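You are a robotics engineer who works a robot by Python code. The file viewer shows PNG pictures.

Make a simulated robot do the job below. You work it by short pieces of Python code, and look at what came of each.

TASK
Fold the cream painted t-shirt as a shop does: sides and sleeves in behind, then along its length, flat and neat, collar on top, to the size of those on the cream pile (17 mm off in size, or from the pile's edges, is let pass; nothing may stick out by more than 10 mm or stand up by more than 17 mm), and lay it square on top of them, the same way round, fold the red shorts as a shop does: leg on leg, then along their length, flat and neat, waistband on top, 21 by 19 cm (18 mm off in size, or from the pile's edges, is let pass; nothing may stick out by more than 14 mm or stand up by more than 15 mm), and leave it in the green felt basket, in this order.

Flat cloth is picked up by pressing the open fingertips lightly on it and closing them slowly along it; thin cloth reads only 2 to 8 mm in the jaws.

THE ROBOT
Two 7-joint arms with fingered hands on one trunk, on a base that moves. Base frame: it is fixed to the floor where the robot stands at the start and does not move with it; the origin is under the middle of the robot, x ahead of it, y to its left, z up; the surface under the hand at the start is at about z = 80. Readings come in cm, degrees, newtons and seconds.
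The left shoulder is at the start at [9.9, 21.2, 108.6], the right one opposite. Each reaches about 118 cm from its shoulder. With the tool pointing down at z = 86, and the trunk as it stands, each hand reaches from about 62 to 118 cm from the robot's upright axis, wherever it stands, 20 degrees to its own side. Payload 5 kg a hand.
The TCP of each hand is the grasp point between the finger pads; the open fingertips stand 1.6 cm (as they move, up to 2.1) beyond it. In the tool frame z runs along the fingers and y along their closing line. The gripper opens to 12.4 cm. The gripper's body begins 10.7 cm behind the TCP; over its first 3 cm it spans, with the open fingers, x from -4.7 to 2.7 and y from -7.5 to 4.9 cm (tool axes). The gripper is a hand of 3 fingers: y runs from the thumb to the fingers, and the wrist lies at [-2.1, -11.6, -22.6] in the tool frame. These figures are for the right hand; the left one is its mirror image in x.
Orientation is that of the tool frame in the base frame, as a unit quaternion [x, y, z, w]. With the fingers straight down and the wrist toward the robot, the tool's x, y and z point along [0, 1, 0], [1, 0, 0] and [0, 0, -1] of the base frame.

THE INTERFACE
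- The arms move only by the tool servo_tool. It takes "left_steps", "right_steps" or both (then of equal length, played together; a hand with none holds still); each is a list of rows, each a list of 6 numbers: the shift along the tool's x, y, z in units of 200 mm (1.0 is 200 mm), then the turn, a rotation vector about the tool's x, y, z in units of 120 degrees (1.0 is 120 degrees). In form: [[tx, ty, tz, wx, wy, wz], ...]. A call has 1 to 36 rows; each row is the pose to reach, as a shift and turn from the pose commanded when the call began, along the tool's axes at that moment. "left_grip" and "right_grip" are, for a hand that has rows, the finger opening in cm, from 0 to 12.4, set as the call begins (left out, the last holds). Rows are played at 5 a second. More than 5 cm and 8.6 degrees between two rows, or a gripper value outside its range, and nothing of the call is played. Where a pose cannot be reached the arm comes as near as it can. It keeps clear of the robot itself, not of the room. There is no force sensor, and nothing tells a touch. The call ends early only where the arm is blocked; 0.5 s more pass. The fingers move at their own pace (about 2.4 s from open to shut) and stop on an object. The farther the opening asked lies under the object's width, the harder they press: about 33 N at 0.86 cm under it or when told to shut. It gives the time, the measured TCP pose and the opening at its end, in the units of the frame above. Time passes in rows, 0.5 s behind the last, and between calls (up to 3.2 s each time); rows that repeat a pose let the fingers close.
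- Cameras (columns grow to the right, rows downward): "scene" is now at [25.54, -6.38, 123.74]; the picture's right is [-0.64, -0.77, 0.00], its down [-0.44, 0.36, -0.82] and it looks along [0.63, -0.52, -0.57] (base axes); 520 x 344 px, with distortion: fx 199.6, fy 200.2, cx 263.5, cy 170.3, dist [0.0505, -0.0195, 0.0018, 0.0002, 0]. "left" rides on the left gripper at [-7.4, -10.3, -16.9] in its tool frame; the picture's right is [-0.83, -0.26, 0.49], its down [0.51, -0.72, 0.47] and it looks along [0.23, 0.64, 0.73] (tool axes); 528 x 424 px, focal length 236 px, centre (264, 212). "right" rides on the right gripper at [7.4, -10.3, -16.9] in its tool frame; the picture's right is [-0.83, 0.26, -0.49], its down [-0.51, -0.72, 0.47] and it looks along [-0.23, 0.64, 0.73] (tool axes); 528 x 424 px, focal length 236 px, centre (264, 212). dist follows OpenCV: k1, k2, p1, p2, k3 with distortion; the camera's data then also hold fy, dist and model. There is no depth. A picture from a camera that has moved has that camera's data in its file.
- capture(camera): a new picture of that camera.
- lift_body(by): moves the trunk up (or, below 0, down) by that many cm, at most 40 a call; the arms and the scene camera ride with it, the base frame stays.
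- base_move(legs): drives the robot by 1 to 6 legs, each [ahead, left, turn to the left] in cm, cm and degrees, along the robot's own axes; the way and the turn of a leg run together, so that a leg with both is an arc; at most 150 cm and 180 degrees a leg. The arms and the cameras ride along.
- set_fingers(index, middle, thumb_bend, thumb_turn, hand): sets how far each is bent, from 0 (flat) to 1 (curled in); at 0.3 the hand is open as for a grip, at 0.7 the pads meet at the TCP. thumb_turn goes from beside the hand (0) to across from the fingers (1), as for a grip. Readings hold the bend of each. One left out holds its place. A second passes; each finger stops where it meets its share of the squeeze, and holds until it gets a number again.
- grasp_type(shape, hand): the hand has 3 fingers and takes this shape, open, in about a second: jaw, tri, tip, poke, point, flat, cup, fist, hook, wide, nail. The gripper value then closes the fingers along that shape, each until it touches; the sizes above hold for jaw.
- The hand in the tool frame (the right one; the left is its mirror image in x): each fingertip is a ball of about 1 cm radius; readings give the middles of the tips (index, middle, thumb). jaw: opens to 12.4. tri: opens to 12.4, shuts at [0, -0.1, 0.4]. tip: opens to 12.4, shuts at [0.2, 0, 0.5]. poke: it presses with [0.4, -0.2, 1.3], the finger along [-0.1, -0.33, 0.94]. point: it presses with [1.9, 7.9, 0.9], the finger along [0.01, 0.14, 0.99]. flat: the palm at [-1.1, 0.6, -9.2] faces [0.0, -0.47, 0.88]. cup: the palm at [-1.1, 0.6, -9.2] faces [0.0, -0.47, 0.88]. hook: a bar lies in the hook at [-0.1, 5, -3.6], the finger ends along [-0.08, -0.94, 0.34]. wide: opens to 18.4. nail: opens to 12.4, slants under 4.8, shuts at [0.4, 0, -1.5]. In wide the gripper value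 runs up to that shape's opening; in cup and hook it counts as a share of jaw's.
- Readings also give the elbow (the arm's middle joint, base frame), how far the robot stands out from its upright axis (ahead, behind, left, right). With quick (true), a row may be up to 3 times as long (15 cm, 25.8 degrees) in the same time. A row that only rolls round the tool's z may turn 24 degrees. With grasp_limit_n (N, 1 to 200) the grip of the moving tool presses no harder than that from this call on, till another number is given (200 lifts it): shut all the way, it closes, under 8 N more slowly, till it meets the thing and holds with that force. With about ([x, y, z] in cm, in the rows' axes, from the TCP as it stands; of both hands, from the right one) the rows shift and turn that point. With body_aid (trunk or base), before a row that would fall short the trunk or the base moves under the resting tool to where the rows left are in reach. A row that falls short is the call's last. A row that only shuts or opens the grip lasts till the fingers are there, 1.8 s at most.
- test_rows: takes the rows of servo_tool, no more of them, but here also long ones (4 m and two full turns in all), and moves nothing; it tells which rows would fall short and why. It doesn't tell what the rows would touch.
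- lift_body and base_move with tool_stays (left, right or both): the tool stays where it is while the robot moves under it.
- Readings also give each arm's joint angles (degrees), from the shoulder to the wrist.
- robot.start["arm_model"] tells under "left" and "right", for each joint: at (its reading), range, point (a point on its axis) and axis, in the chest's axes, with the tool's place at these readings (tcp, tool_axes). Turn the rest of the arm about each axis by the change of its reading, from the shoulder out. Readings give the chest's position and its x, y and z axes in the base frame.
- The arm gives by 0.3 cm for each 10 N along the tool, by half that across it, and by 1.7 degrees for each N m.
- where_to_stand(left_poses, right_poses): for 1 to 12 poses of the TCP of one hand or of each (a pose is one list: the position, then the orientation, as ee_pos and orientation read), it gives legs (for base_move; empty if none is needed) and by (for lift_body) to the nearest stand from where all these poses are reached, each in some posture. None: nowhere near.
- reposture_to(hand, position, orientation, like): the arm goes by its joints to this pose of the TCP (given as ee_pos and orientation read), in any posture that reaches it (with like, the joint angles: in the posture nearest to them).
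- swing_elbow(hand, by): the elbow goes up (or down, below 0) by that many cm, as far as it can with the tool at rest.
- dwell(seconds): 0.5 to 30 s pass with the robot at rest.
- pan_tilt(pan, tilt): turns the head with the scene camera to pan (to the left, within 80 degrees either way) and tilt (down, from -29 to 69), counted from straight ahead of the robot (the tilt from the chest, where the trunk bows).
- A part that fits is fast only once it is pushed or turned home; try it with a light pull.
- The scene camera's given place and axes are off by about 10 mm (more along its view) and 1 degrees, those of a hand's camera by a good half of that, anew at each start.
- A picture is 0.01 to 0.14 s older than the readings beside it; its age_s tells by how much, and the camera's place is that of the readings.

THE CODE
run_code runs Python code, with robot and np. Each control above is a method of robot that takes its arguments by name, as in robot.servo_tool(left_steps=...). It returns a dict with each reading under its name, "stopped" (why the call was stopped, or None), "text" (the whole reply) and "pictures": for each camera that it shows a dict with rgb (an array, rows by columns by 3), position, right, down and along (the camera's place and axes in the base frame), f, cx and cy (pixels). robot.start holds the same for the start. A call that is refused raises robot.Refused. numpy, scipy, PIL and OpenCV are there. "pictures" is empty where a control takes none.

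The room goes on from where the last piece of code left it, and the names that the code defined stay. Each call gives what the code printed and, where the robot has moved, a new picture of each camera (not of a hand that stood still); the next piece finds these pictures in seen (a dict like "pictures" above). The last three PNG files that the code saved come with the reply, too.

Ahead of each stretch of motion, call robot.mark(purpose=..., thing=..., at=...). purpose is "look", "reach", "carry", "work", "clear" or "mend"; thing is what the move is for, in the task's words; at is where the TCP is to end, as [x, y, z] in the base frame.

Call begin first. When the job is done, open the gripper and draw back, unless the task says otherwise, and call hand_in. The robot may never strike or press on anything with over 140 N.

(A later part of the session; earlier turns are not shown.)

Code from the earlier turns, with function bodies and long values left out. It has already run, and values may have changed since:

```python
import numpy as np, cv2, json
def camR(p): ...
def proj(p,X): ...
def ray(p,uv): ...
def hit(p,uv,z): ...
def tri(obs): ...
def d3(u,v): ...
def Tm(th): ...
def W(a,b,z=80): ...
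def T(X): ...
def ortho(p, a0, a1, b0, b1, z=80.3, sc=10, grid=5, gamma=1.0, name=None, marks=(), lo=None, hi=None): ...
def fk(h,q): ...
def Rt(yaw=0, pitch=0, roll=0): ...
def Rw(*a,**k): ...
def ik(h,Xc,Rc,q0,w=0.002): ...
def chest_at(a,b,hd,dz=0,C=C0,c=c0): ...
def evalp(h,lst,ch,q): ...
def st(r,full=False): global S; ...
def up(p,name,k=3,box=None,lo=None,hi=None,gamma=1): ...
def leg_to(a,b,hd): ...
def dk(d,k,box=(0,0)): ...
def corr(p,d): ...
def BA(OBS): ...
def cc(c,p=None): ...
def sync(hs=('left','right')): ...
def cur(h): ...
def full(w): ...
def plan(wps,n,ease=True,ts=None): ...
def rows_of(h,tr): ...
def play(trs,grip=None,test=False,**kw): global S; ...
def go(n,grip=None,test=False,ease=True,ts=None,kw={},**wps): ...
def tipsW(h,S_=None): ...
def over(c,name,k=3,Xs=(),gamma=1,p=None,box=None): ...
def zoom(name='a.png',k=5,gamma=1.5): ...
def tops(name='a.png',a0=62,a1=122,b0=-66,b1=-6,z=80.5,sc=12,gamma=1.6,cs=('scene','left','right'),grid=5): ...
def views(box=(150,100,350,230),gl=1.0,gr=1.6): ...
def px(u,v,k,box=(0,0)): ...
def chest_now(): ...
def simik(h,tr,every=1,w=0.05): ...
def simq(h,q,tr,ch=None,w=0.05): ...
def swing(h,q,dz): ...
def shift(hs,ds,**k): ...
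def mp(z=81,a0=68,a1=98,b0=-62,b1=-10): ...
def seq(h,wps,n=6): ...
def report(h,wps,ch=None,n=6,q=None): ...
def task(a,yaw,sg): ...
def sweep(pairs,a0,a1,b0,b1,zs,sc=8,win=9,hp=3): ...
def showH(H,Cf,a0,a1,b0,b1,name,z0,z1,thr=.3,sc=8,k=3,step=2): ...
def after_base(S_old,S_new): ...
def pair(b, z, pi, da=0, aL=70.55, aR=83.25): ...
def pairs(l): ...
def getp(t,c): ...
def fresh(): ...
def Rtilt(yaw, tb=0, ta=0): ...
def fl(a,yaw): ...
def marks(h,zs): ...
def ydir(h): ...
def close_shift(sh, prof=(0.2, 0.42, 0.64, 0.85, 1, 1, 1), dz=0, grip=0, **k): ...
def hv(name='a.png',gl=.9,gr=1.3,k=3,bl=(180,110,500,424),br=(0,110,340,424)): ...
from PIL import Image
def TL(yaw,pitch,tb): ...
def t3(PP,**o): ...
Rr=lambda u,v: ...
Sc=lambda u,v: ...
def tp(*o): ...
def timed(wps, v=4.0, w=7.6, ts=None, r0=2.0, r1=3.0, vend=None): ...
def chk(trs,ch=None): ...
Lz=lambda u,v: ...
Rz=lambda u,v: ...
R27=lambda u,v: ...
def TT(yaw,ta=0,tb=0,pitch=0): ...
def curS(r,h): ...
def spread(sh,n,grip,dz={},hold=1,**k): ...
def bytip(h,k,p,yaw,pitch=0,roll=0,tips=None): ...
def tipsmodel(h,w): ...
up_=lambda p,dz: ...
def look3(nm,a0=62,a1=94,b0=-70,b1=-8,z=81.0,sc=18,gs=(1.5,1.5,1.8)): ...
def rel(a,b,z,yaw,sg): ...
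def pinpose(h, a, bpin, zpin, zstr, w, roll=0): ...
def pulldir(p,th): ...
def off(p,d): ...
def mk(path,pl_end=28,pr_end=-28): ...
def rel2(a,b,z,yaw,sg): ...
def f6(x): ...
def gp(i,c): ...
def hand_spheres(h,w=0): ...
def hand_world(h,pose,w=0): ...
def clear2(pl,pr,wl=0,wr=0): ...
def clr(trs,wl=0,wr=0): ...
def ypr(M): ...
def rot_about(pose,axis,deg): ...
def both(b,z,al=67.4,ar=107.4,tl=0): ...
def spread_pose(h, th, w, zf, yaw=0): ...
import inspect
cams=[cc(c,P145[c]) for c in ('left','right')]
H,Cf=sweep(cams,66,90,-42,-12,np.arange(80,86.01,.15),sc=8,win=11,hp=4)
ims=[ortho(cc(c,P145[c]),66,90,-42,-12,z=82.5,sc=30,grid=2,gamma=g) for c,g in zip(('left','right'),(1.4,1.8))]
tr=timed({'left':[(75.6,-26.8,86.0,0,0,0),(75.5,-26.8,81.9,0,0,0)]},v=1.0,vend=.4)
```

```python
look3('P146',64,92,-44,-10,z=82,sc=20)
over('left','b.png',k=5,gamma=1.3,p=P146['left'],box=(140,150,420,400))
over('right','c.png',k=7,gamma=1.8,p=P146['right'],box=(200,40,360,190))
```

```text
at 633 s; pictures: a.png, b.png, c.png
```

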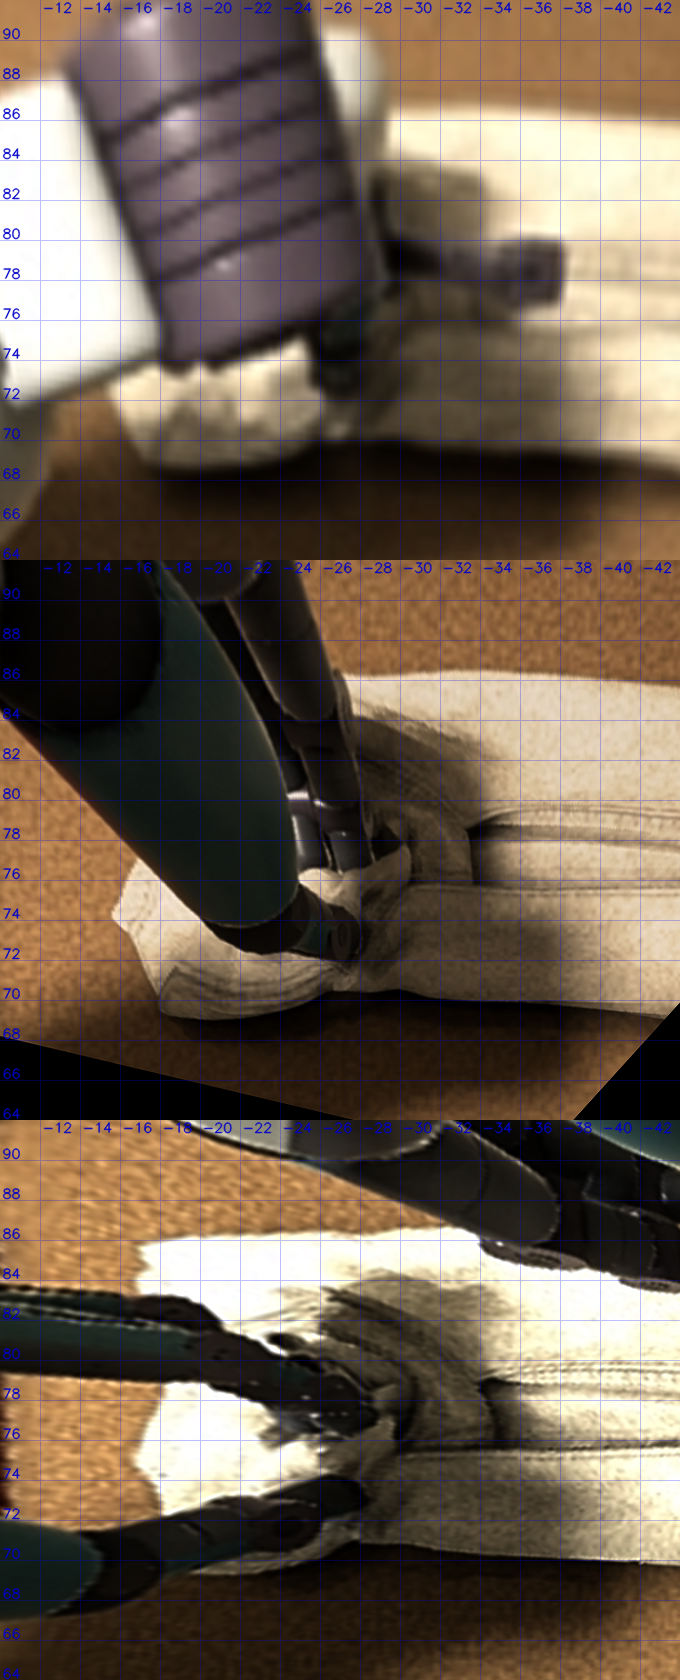

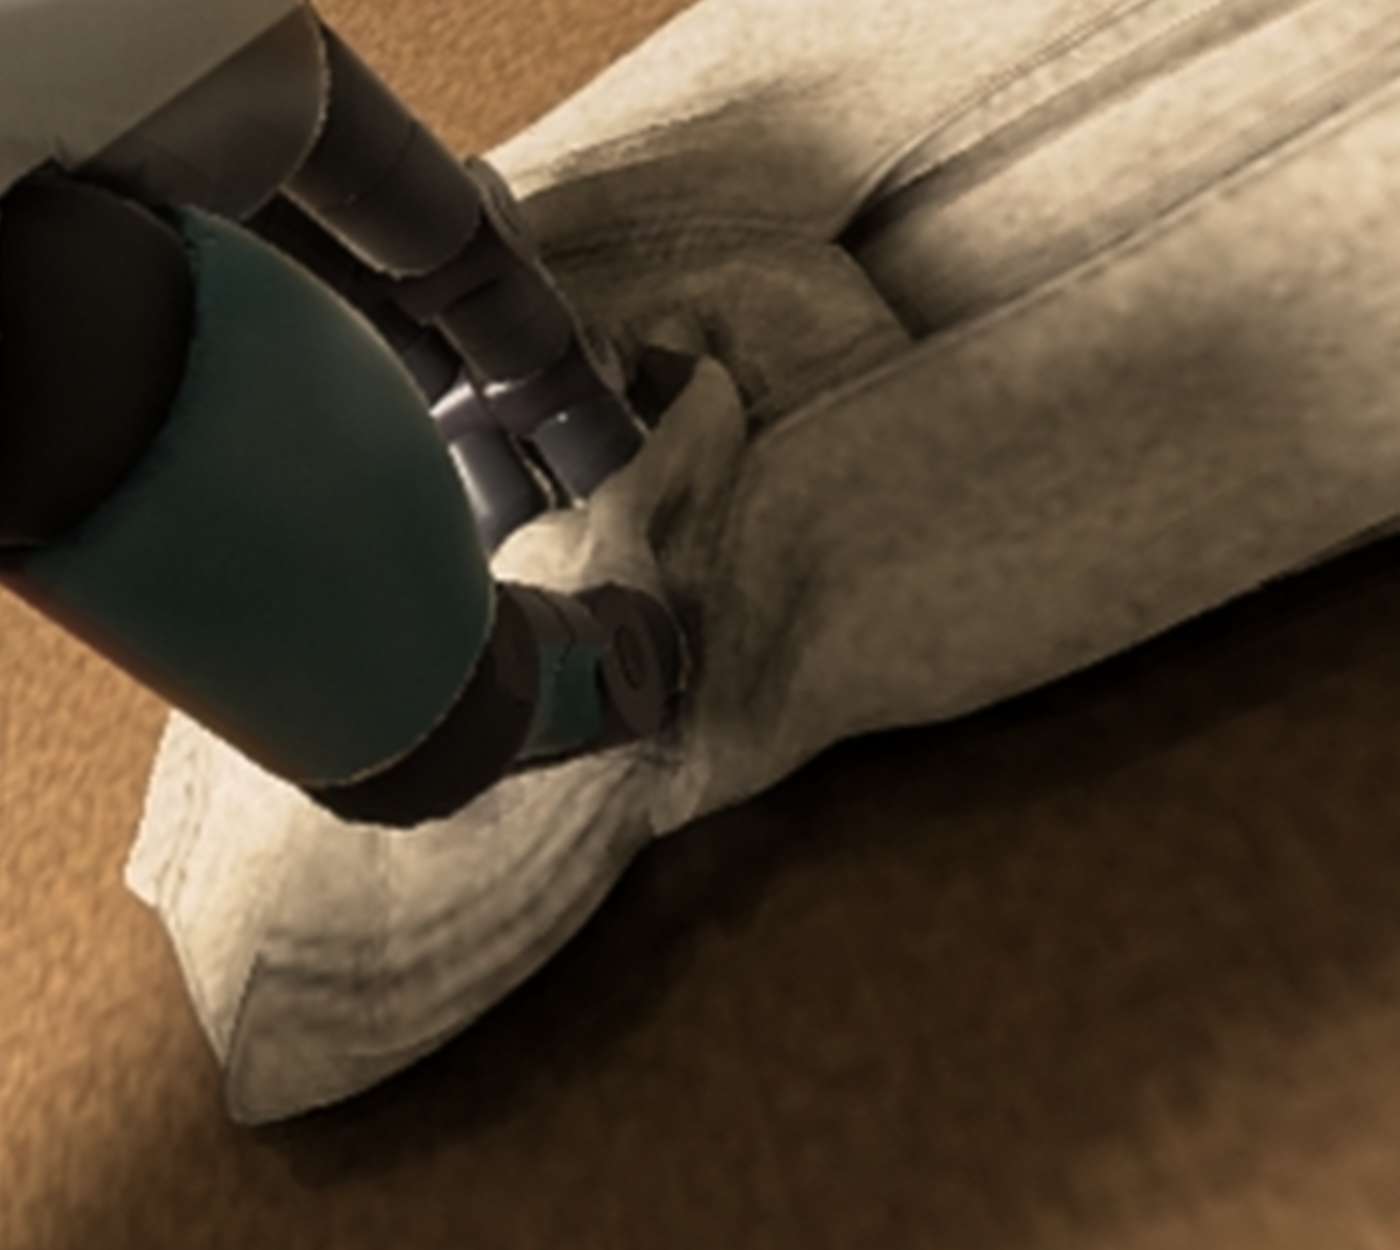

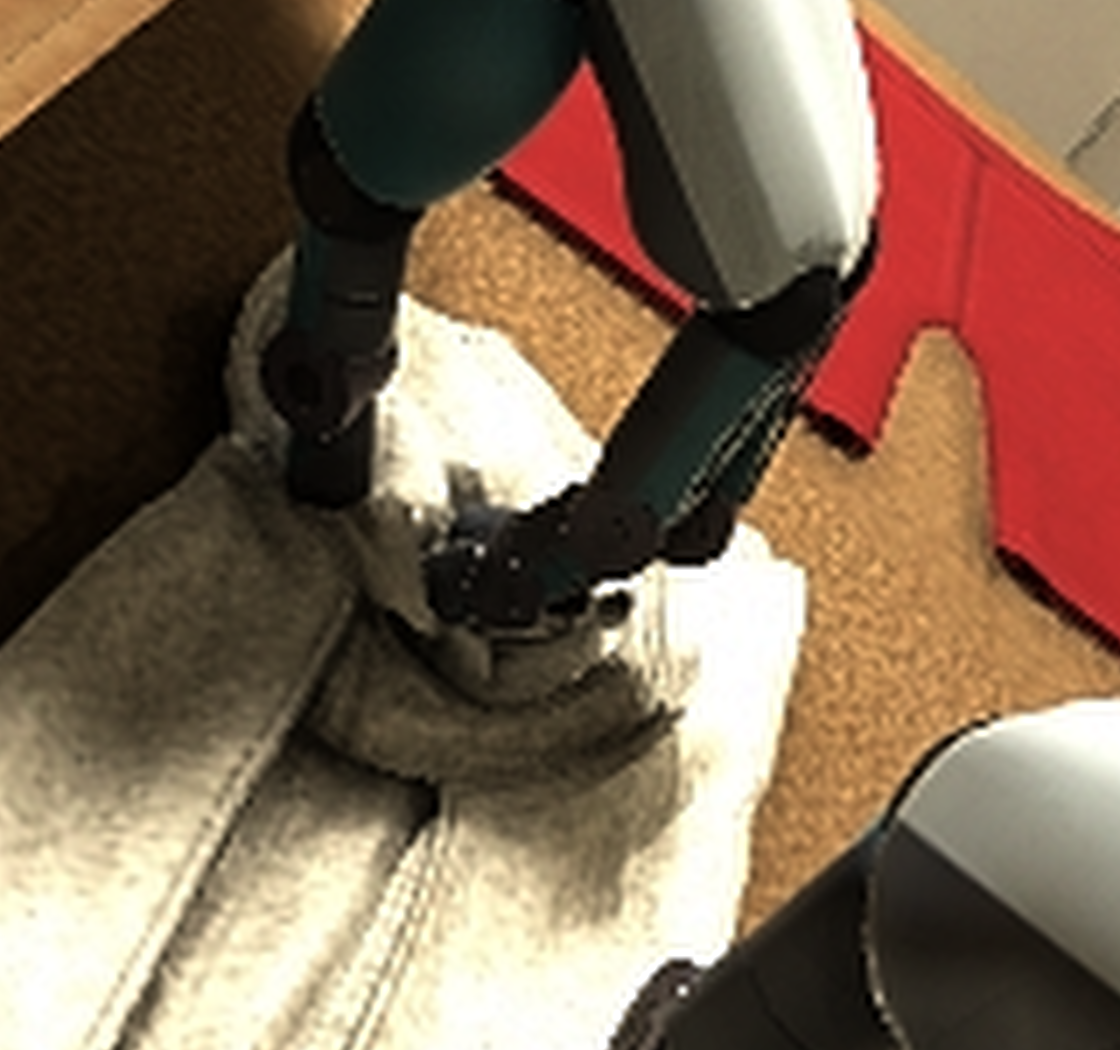

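```python
robot.mark(purpose="clear",thing="cream painted t-shirt",at=[float(x) for x in W(76.4,-27.5,88)])
tr={'left':[(75.8,-26.8,82.2,0,0,0),(76.2,-26.8,82.3,0,0,0),(76.6,-26.8,82.4,0,0,0),(76.8,-26.8,82.5,0,0,0),(76.8,-26.8,82.9,0,0,0),(76.6,-26.8,83.8,0,0,0),(76.4,-26.9,85.2,0,0,0),(76.3,-27.1,86.7,0,0,0),(76.3,-27.4,87.7,0,0,0),(76.3,-27.5,88,0,0,0)]}
r=play(tr,grip=4.8)
look3('P147',64,92,-44,-10,z=82,sc=20)
over('left','b.png',k=5,gamma=1.3,p=P147['left'],box=(140,170,420,424))
over('right','c.png',k=7,gamma=1.8,p=P147['right'],box=(200,20,360,190))
```

```text
t 635.7 stopped None wall 40s ["left joints allow a turn about the tool's z of"]
  left [ 76.14 -27.53  88.02] err [-0.16 -0.03  0.02] rot [-0.   0.3  0.2] w 4.73 tipz [87.44 87.67 87.73] tips [[-0.8, 3.22, 0.58], [1.46, 3.42, 0.36], [0.03, -3.48, 0.29]] elb [ 50.  16. 103.] q [ 73.  35. -69. 119.  25. -90.  70.]
at 636 s; pictures: scene, left, a.png, b.png, c.png
```

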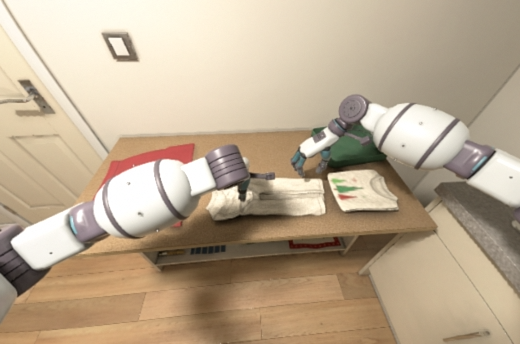

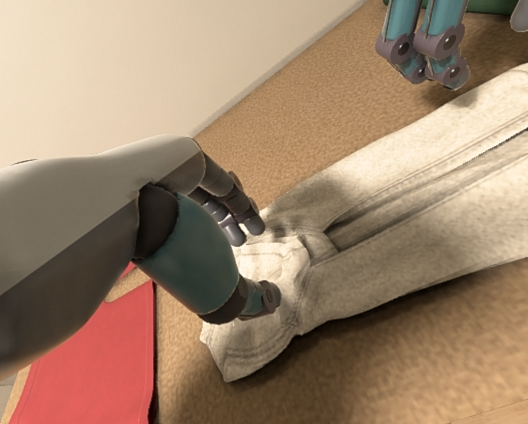

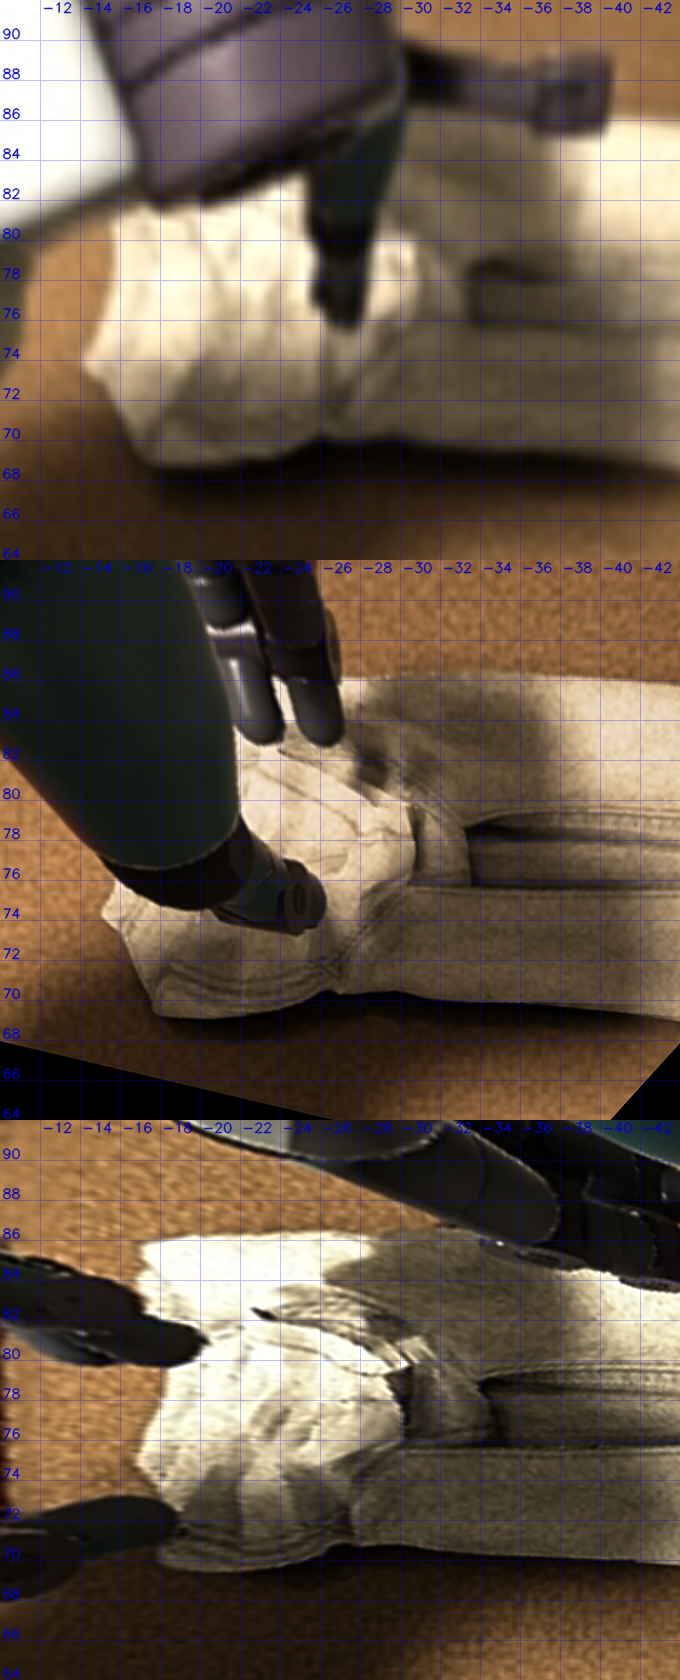

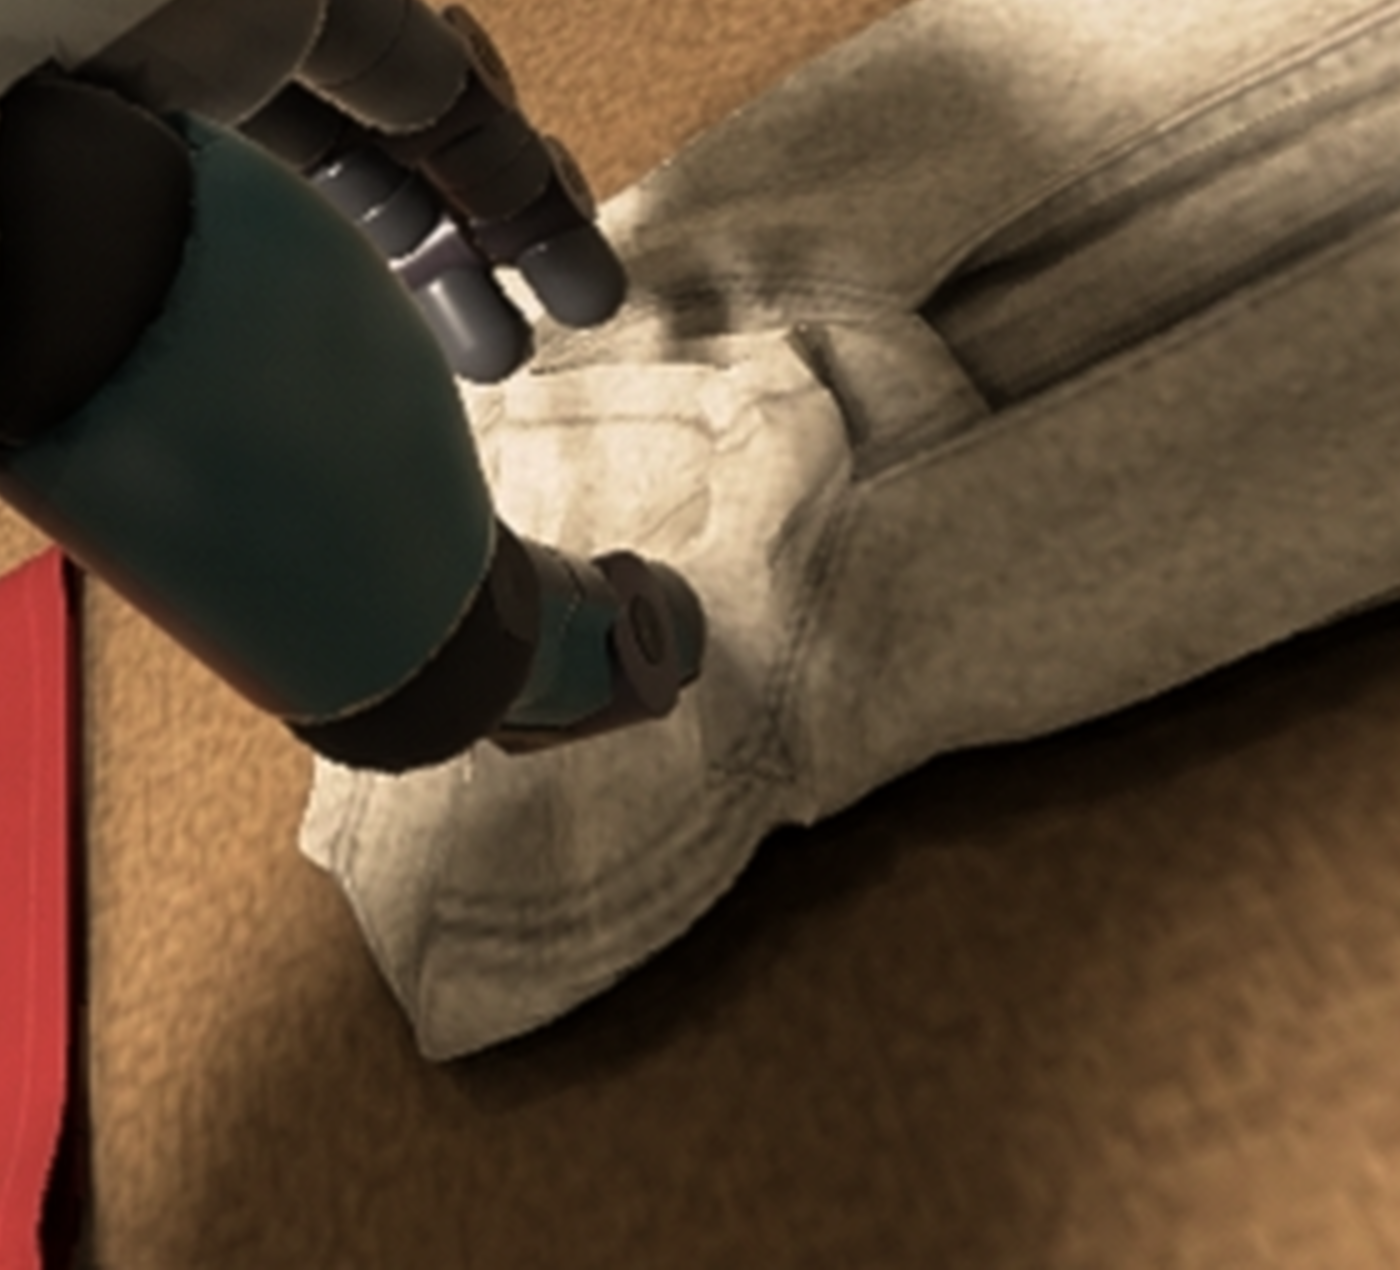

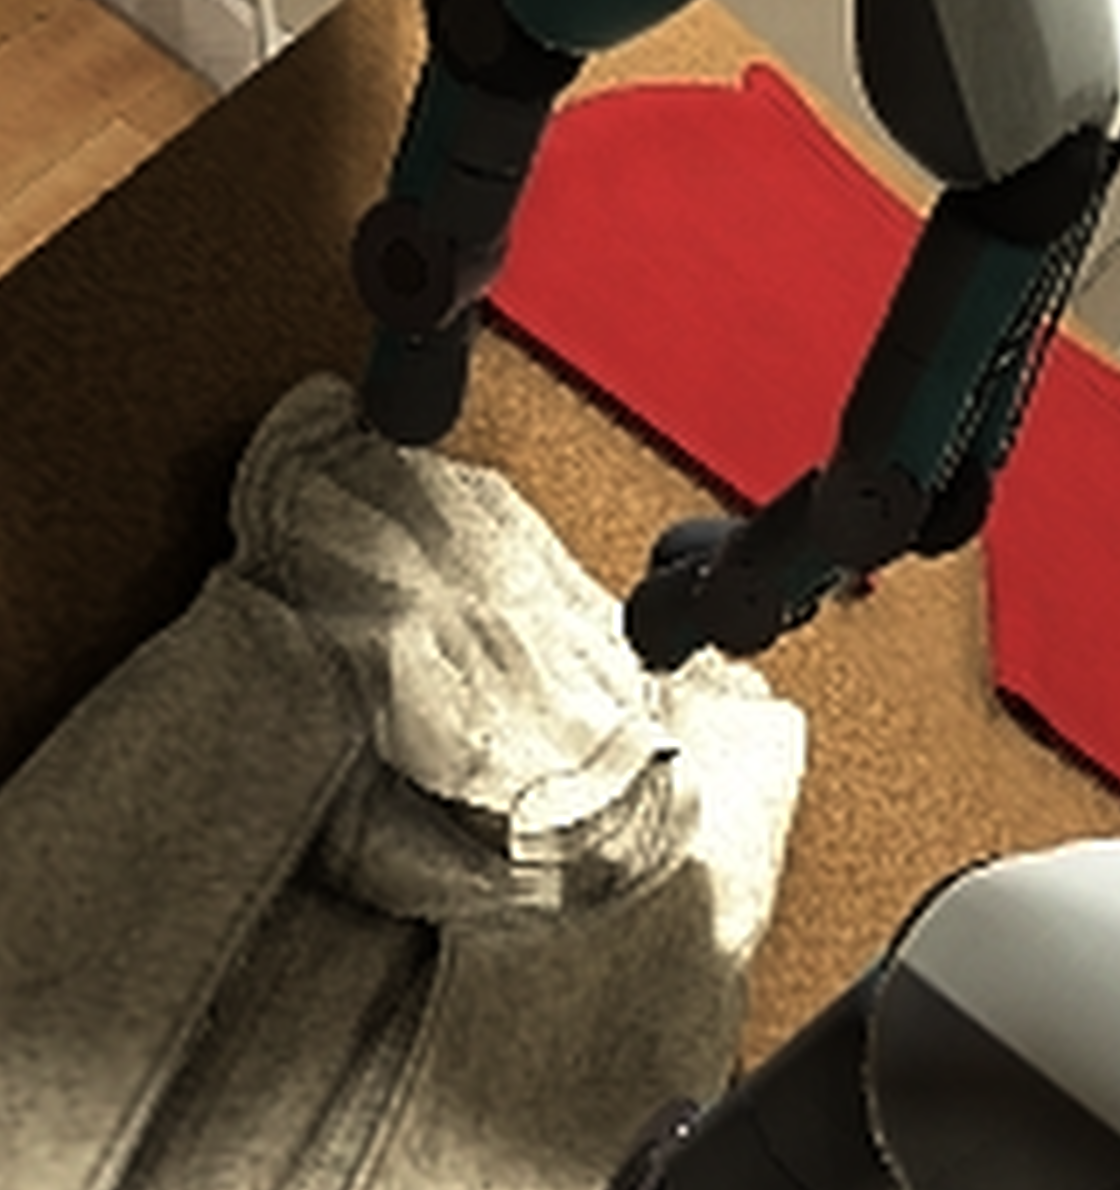

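```python
ims=[ortho(cc(c,P147[c]),64,90,-64,-10,z=z,sc=30,grid=2,gamma=g) for c,g,z in zip(('scene','right'),(1.5,2.0),(81.3,81.3))]
Image.fromarray(np.vstack(ims)).save('a.png')
over('right','b.png',k=6,gamma=2.0,p=P147['right'],box=(70,190,290,380))
```

```text
at 636 s; pictures: a.png, b.png
```

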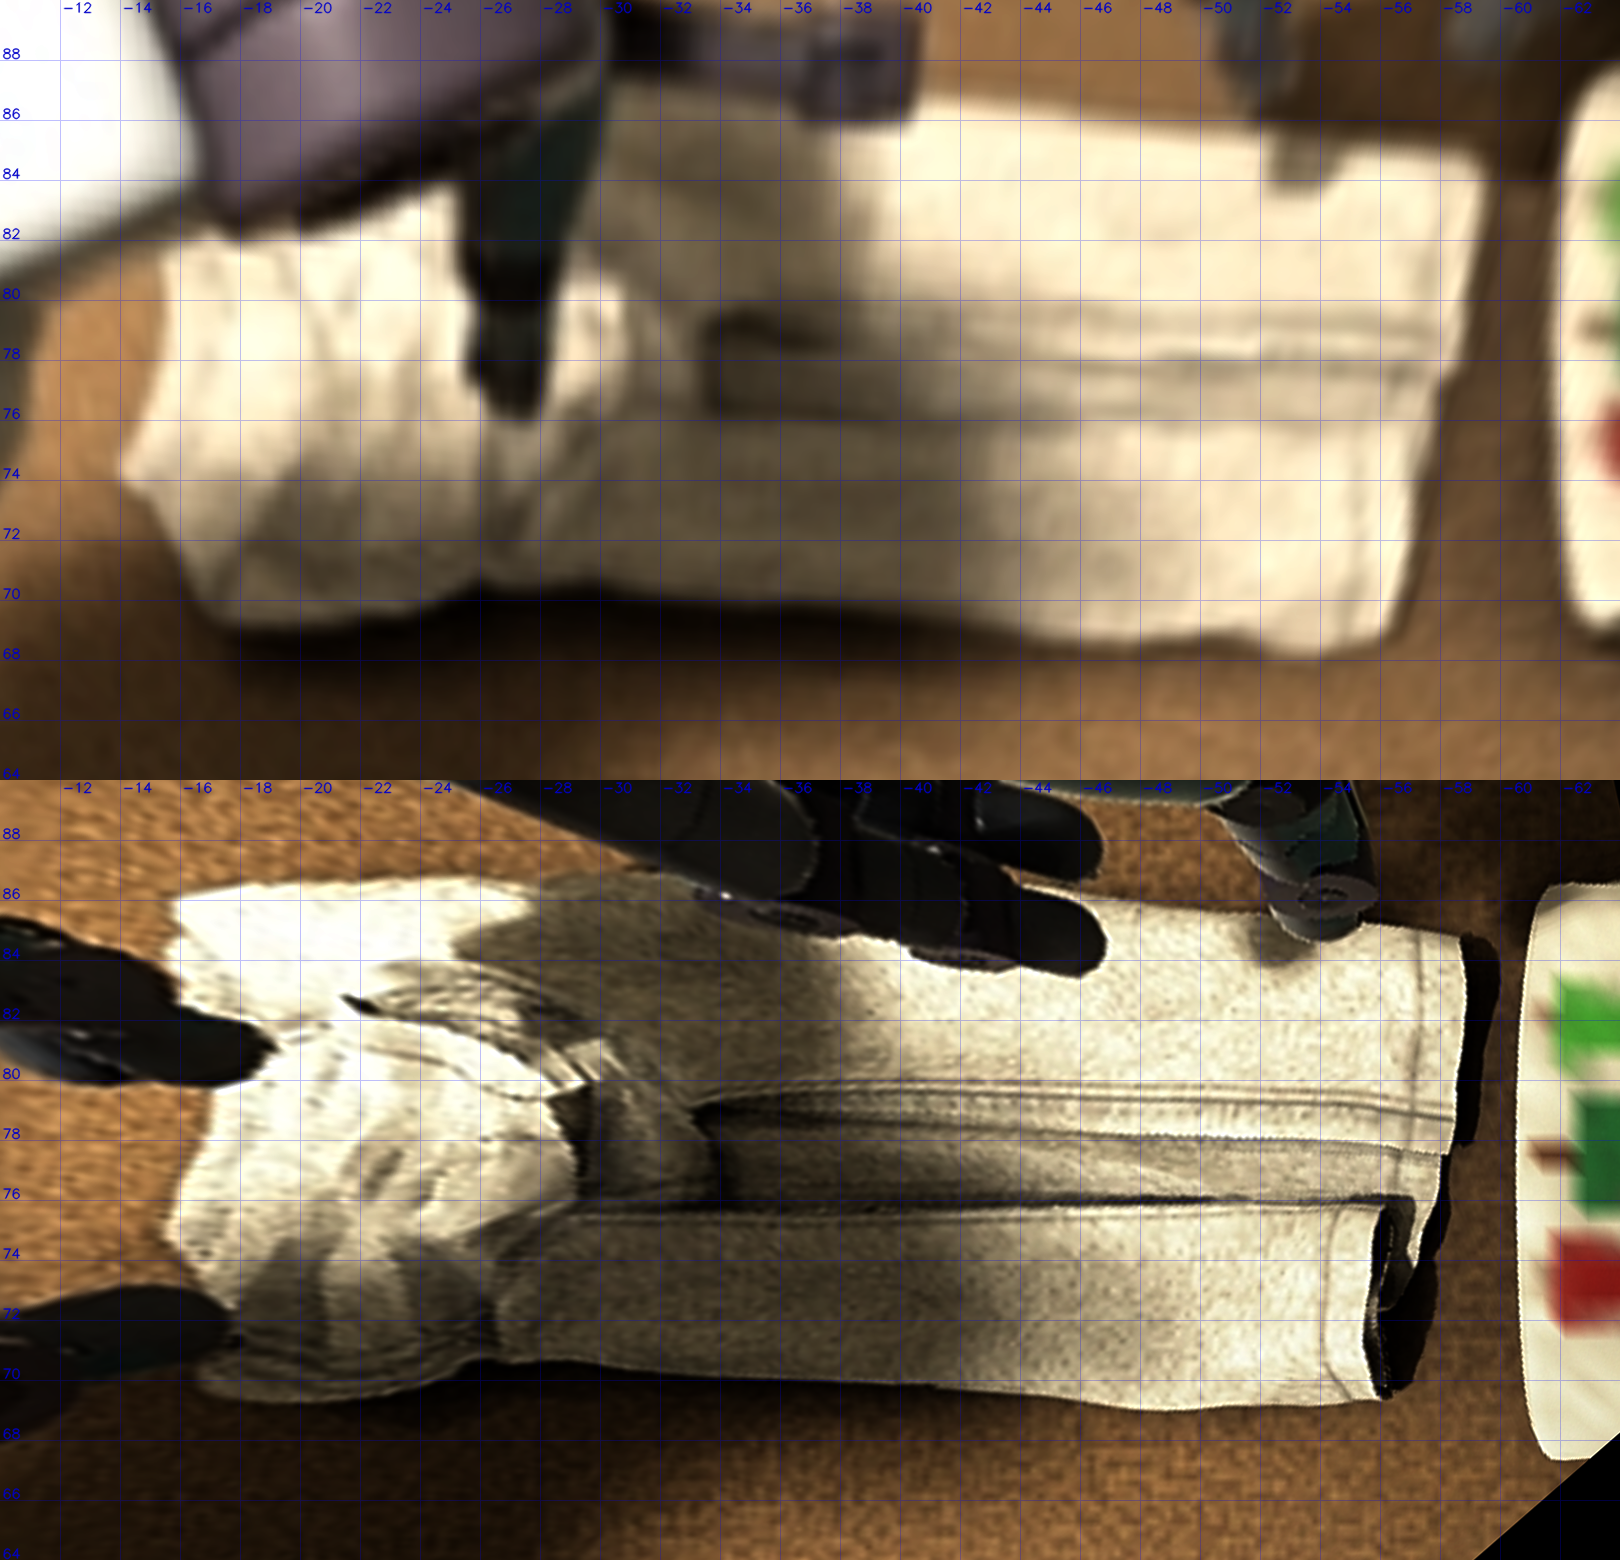

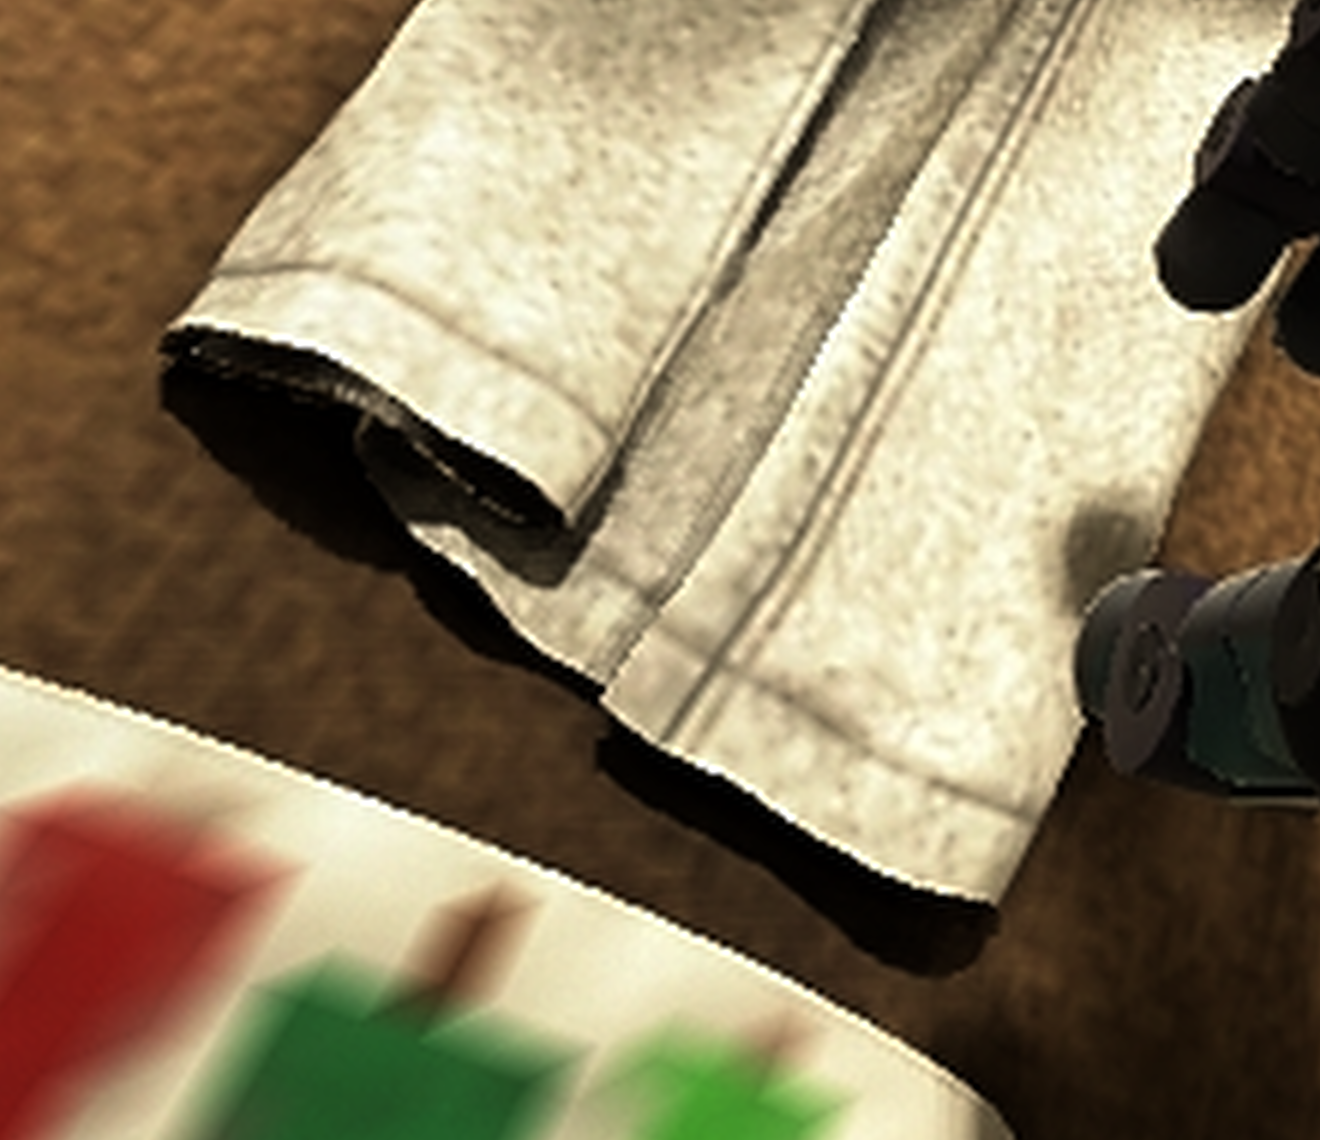

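```python
wl=[(75.0,-32,89.5,-18,-5,0),(73,-41,90,-52,-14,0),(71.2,-49,88.5,-80,-10,0),(70.8,-51.4,86.0,-90,0,0)]
wr=[(83,-53.2,87.8,90,-2,0),(82.9,-53.6,87.3,90,-1,0),(82.9,-54.0,86.7,90,0,0),(82.9,-54.15,86.0,90,0,0)]
tr=timed({'left':wl,'right':wr},v=3.5,w=7.0)
chk(tr); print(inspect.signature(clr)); print(clr(tr,4.7,4.7)); r=play(tr,test=True)
```

```text
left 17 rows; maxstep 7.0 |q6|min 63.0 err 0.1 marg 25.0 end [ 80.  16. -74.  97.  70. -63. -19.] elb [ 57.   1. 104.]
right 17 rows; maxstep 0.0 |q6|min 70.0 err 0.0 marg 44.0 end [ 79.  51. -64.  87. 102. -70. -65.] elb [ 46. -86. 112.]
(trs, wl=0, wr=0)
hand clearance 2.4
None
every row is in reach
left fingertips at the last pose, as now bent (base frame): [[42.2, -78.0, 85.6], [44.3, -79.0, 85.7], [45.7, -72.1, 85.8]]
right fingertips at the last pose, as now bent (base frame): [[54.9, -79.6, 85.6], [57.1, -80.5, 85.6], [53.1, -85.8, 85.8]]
at 636 s; pictures: scene
```

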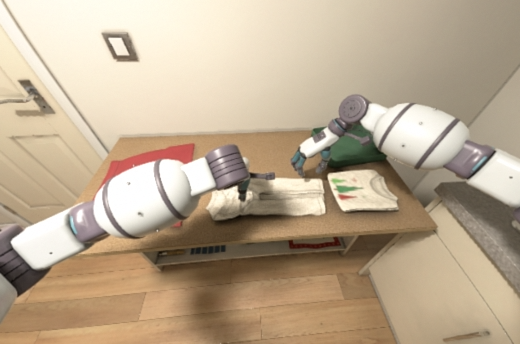

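```python
robot.mark(purpose="reach",thing="cream painted t-shirt",at=[float(x) for x in W(70.8,-51.4,81.5)])
r=play(tr,grip=4.7)
look3('P148',64,90,-64,-10,z=81.4,sc=22)
for h in ('left','right'): print(h,np.round([T(x) for x in tipsW(h)],1).tolist())
```

```text
t 639.8 stopped None wall 5s ["left joints allow a turn about the tool's z of", "right joints allow a turn about the tool's z of"]
  left [ 70.73 -51.3   85.95] err [-0.07  0.1  -0.05] rot [-0.  0.  0.] w 4.77 tipz [85.37 85.5  85.61] tips [[-0.8, 3.22, 0.58], [1.52, 3.33, 0.45], [-0.01, -3.37, 0.34]] elb [ 57.   2. 104.] q [ 80.  16. -74.  96.  71. -62. -19.]
  right [ 82.89 -54.17  86.07] err [-0.01 -0.02  0.07] rot [ 0.3  0.2 -0.1] w 4.69 tipz [85.56 85.57 85.82] tips [[0.85, 3.3, 0.5], [-1.59, 3.28, 0.48], [0.05, -3.44, 0.27]] elb [ 46. -86. 112.] q [ 79.  51. -64.  86. 102. -70. -65.]
left [[69.9, -54.5, 85.4], [72.3, -54.6, 85.5], [70.7, -47.9, 85.6]]
right [[82.0, -50.9, 85.6], [84.5, -50.9, 85.6], [82.8, -57.6, 85.8]]
at 640 s; pictures: scene, right, left, a.png
```

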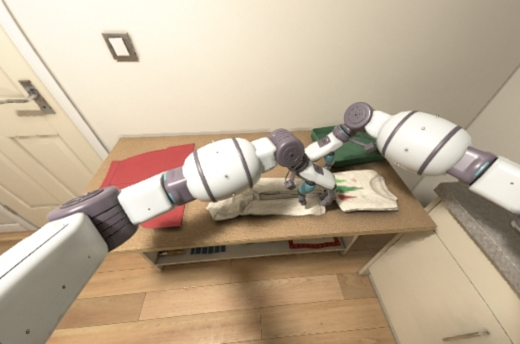

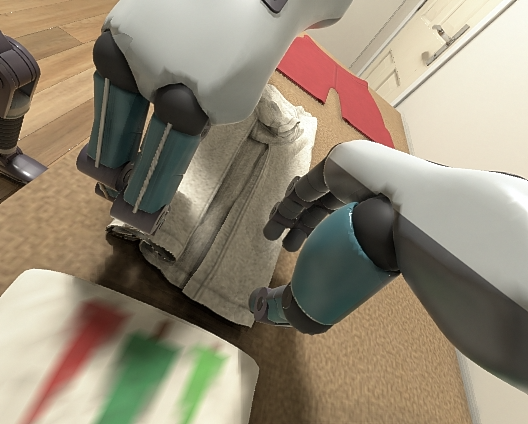

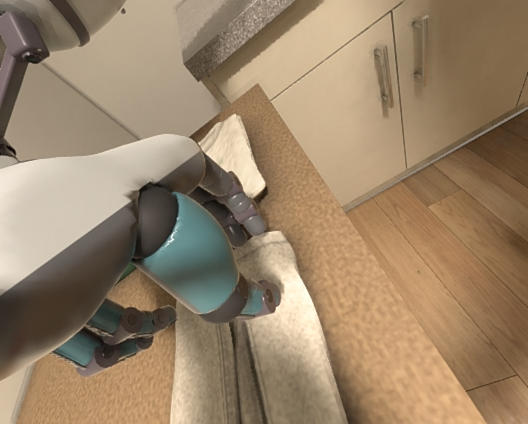

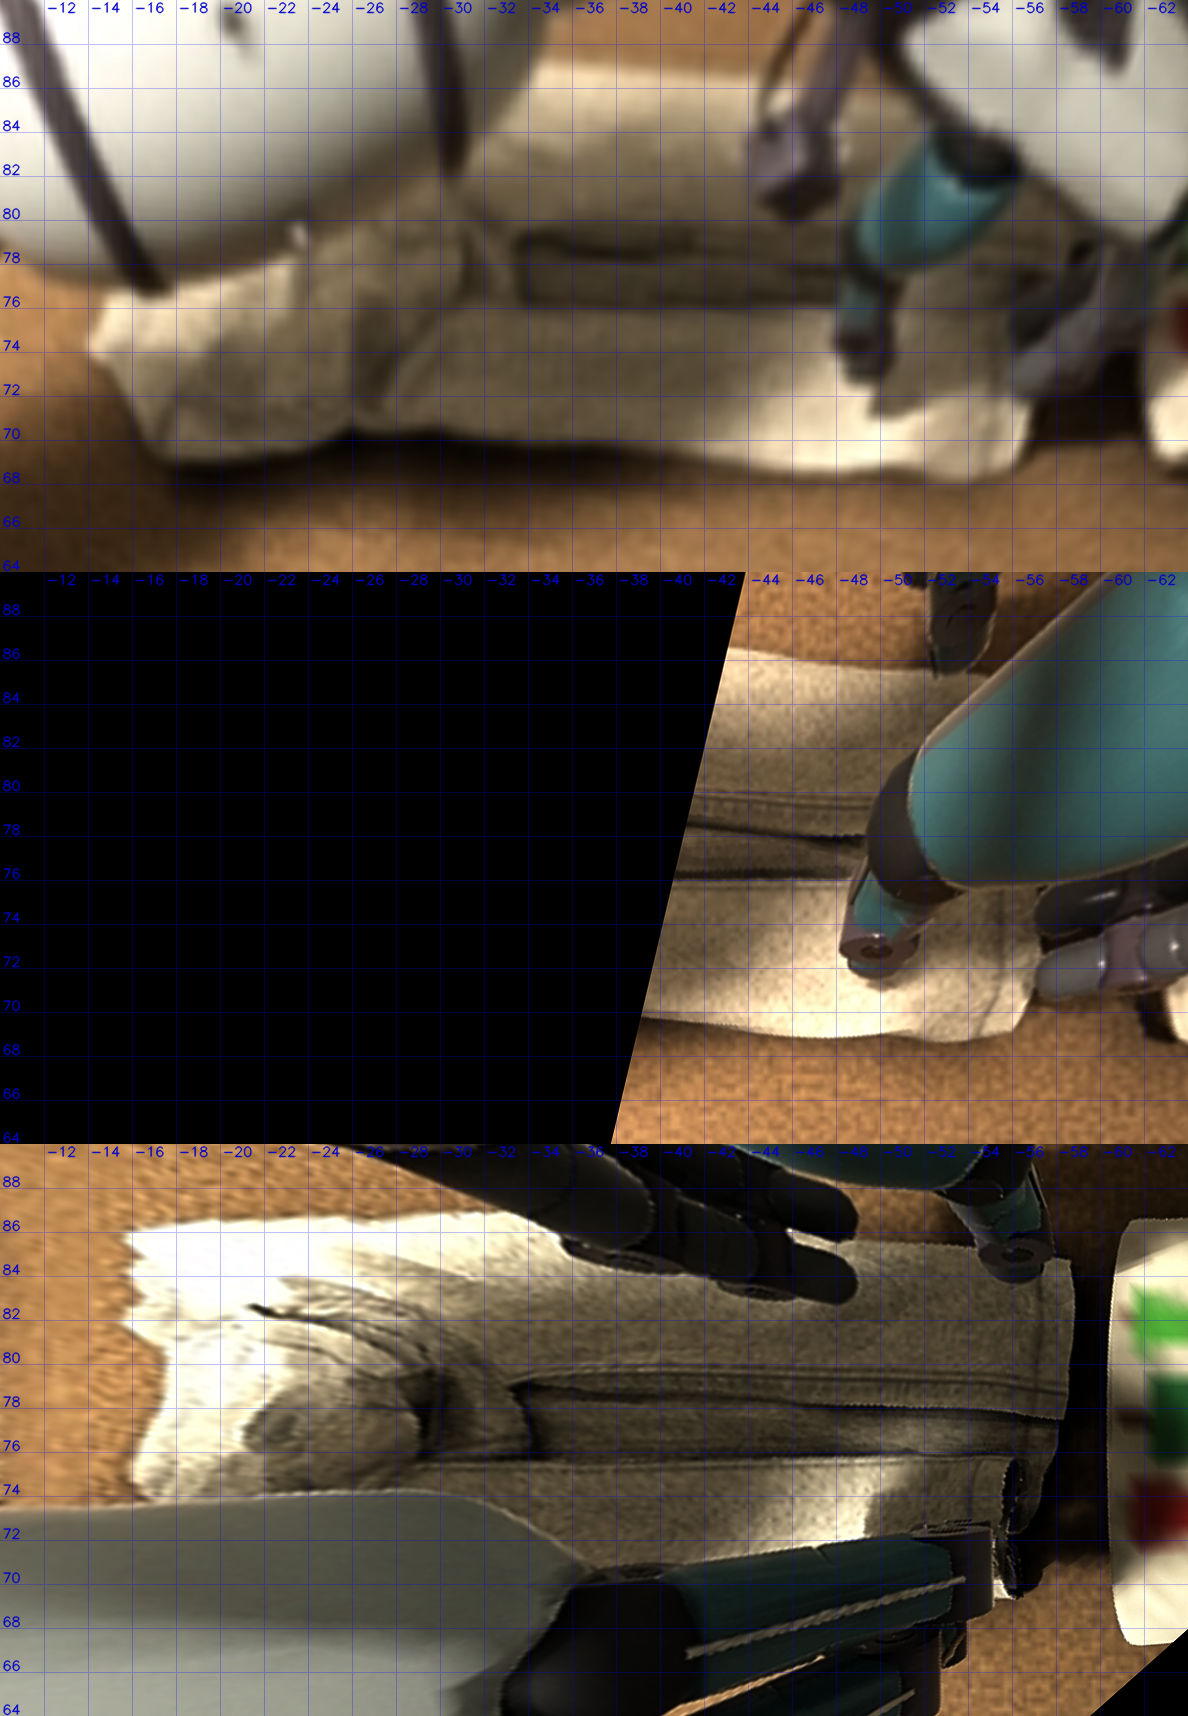

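```python
tr=timed({'left':[(71.0,-51.6,83.5,-90,0,0),(71.0,-51.6,81.5,-90,0,0)],'right':[(82.9,-54.15,83.5,90,0,0),(82.9,-54.15,81.5,90,0,0)]},v=1.2,vend=.35)
clr(tr,4.7,4.7)
r=play(tr)
look3('P149',64,90,-64,-40,z=81.2,sc=22)
over('left','b.png',k=5,gamma=1.3,p=P149['left'],box=(100,150,380,400))
over('right','c.png',k=5,gamma=1.5,p=P149['right'],box=(60,130,360,380))
```

```text
hand clearance 4.4
t 641.9 stopped None wall 21s ["left joints allow a turn about the tool's z of", "right joints allow a turn about the tool's z of"]
  left [ 70.85 -51.67  82.01] err [-0.15 -0.07  0.51] rot [-0.3  0.2  0. ] w 4.81 tipz [81.45 81.58 81.65] tips [[-0.8, 3.22, 0.58], [1.54, 3.31, 0.45], [-0.01, -3.37, 0.34]] elb [ 56.   1. 102.] q [ 78.  16. -75.  94.  69. -60. -21.]
  right [ 83.11 -54.25  81.93] err [ 0.21 -0.1   0.43] rot [0.1 0.1 0. ] w 4.78 tipz [81.42 81.51 81.69] tips [[0.85, 3.3, 0.5], [-1.64, 3.24, 0.41], [0.0, -3.6, 0.25]] elb [ 45. -85. 110.] q [ 76.  49. -64.  84. 102. -68. -68.]
at 642 s; pictures: scene, right, left, a.png, b.png, c.png
```

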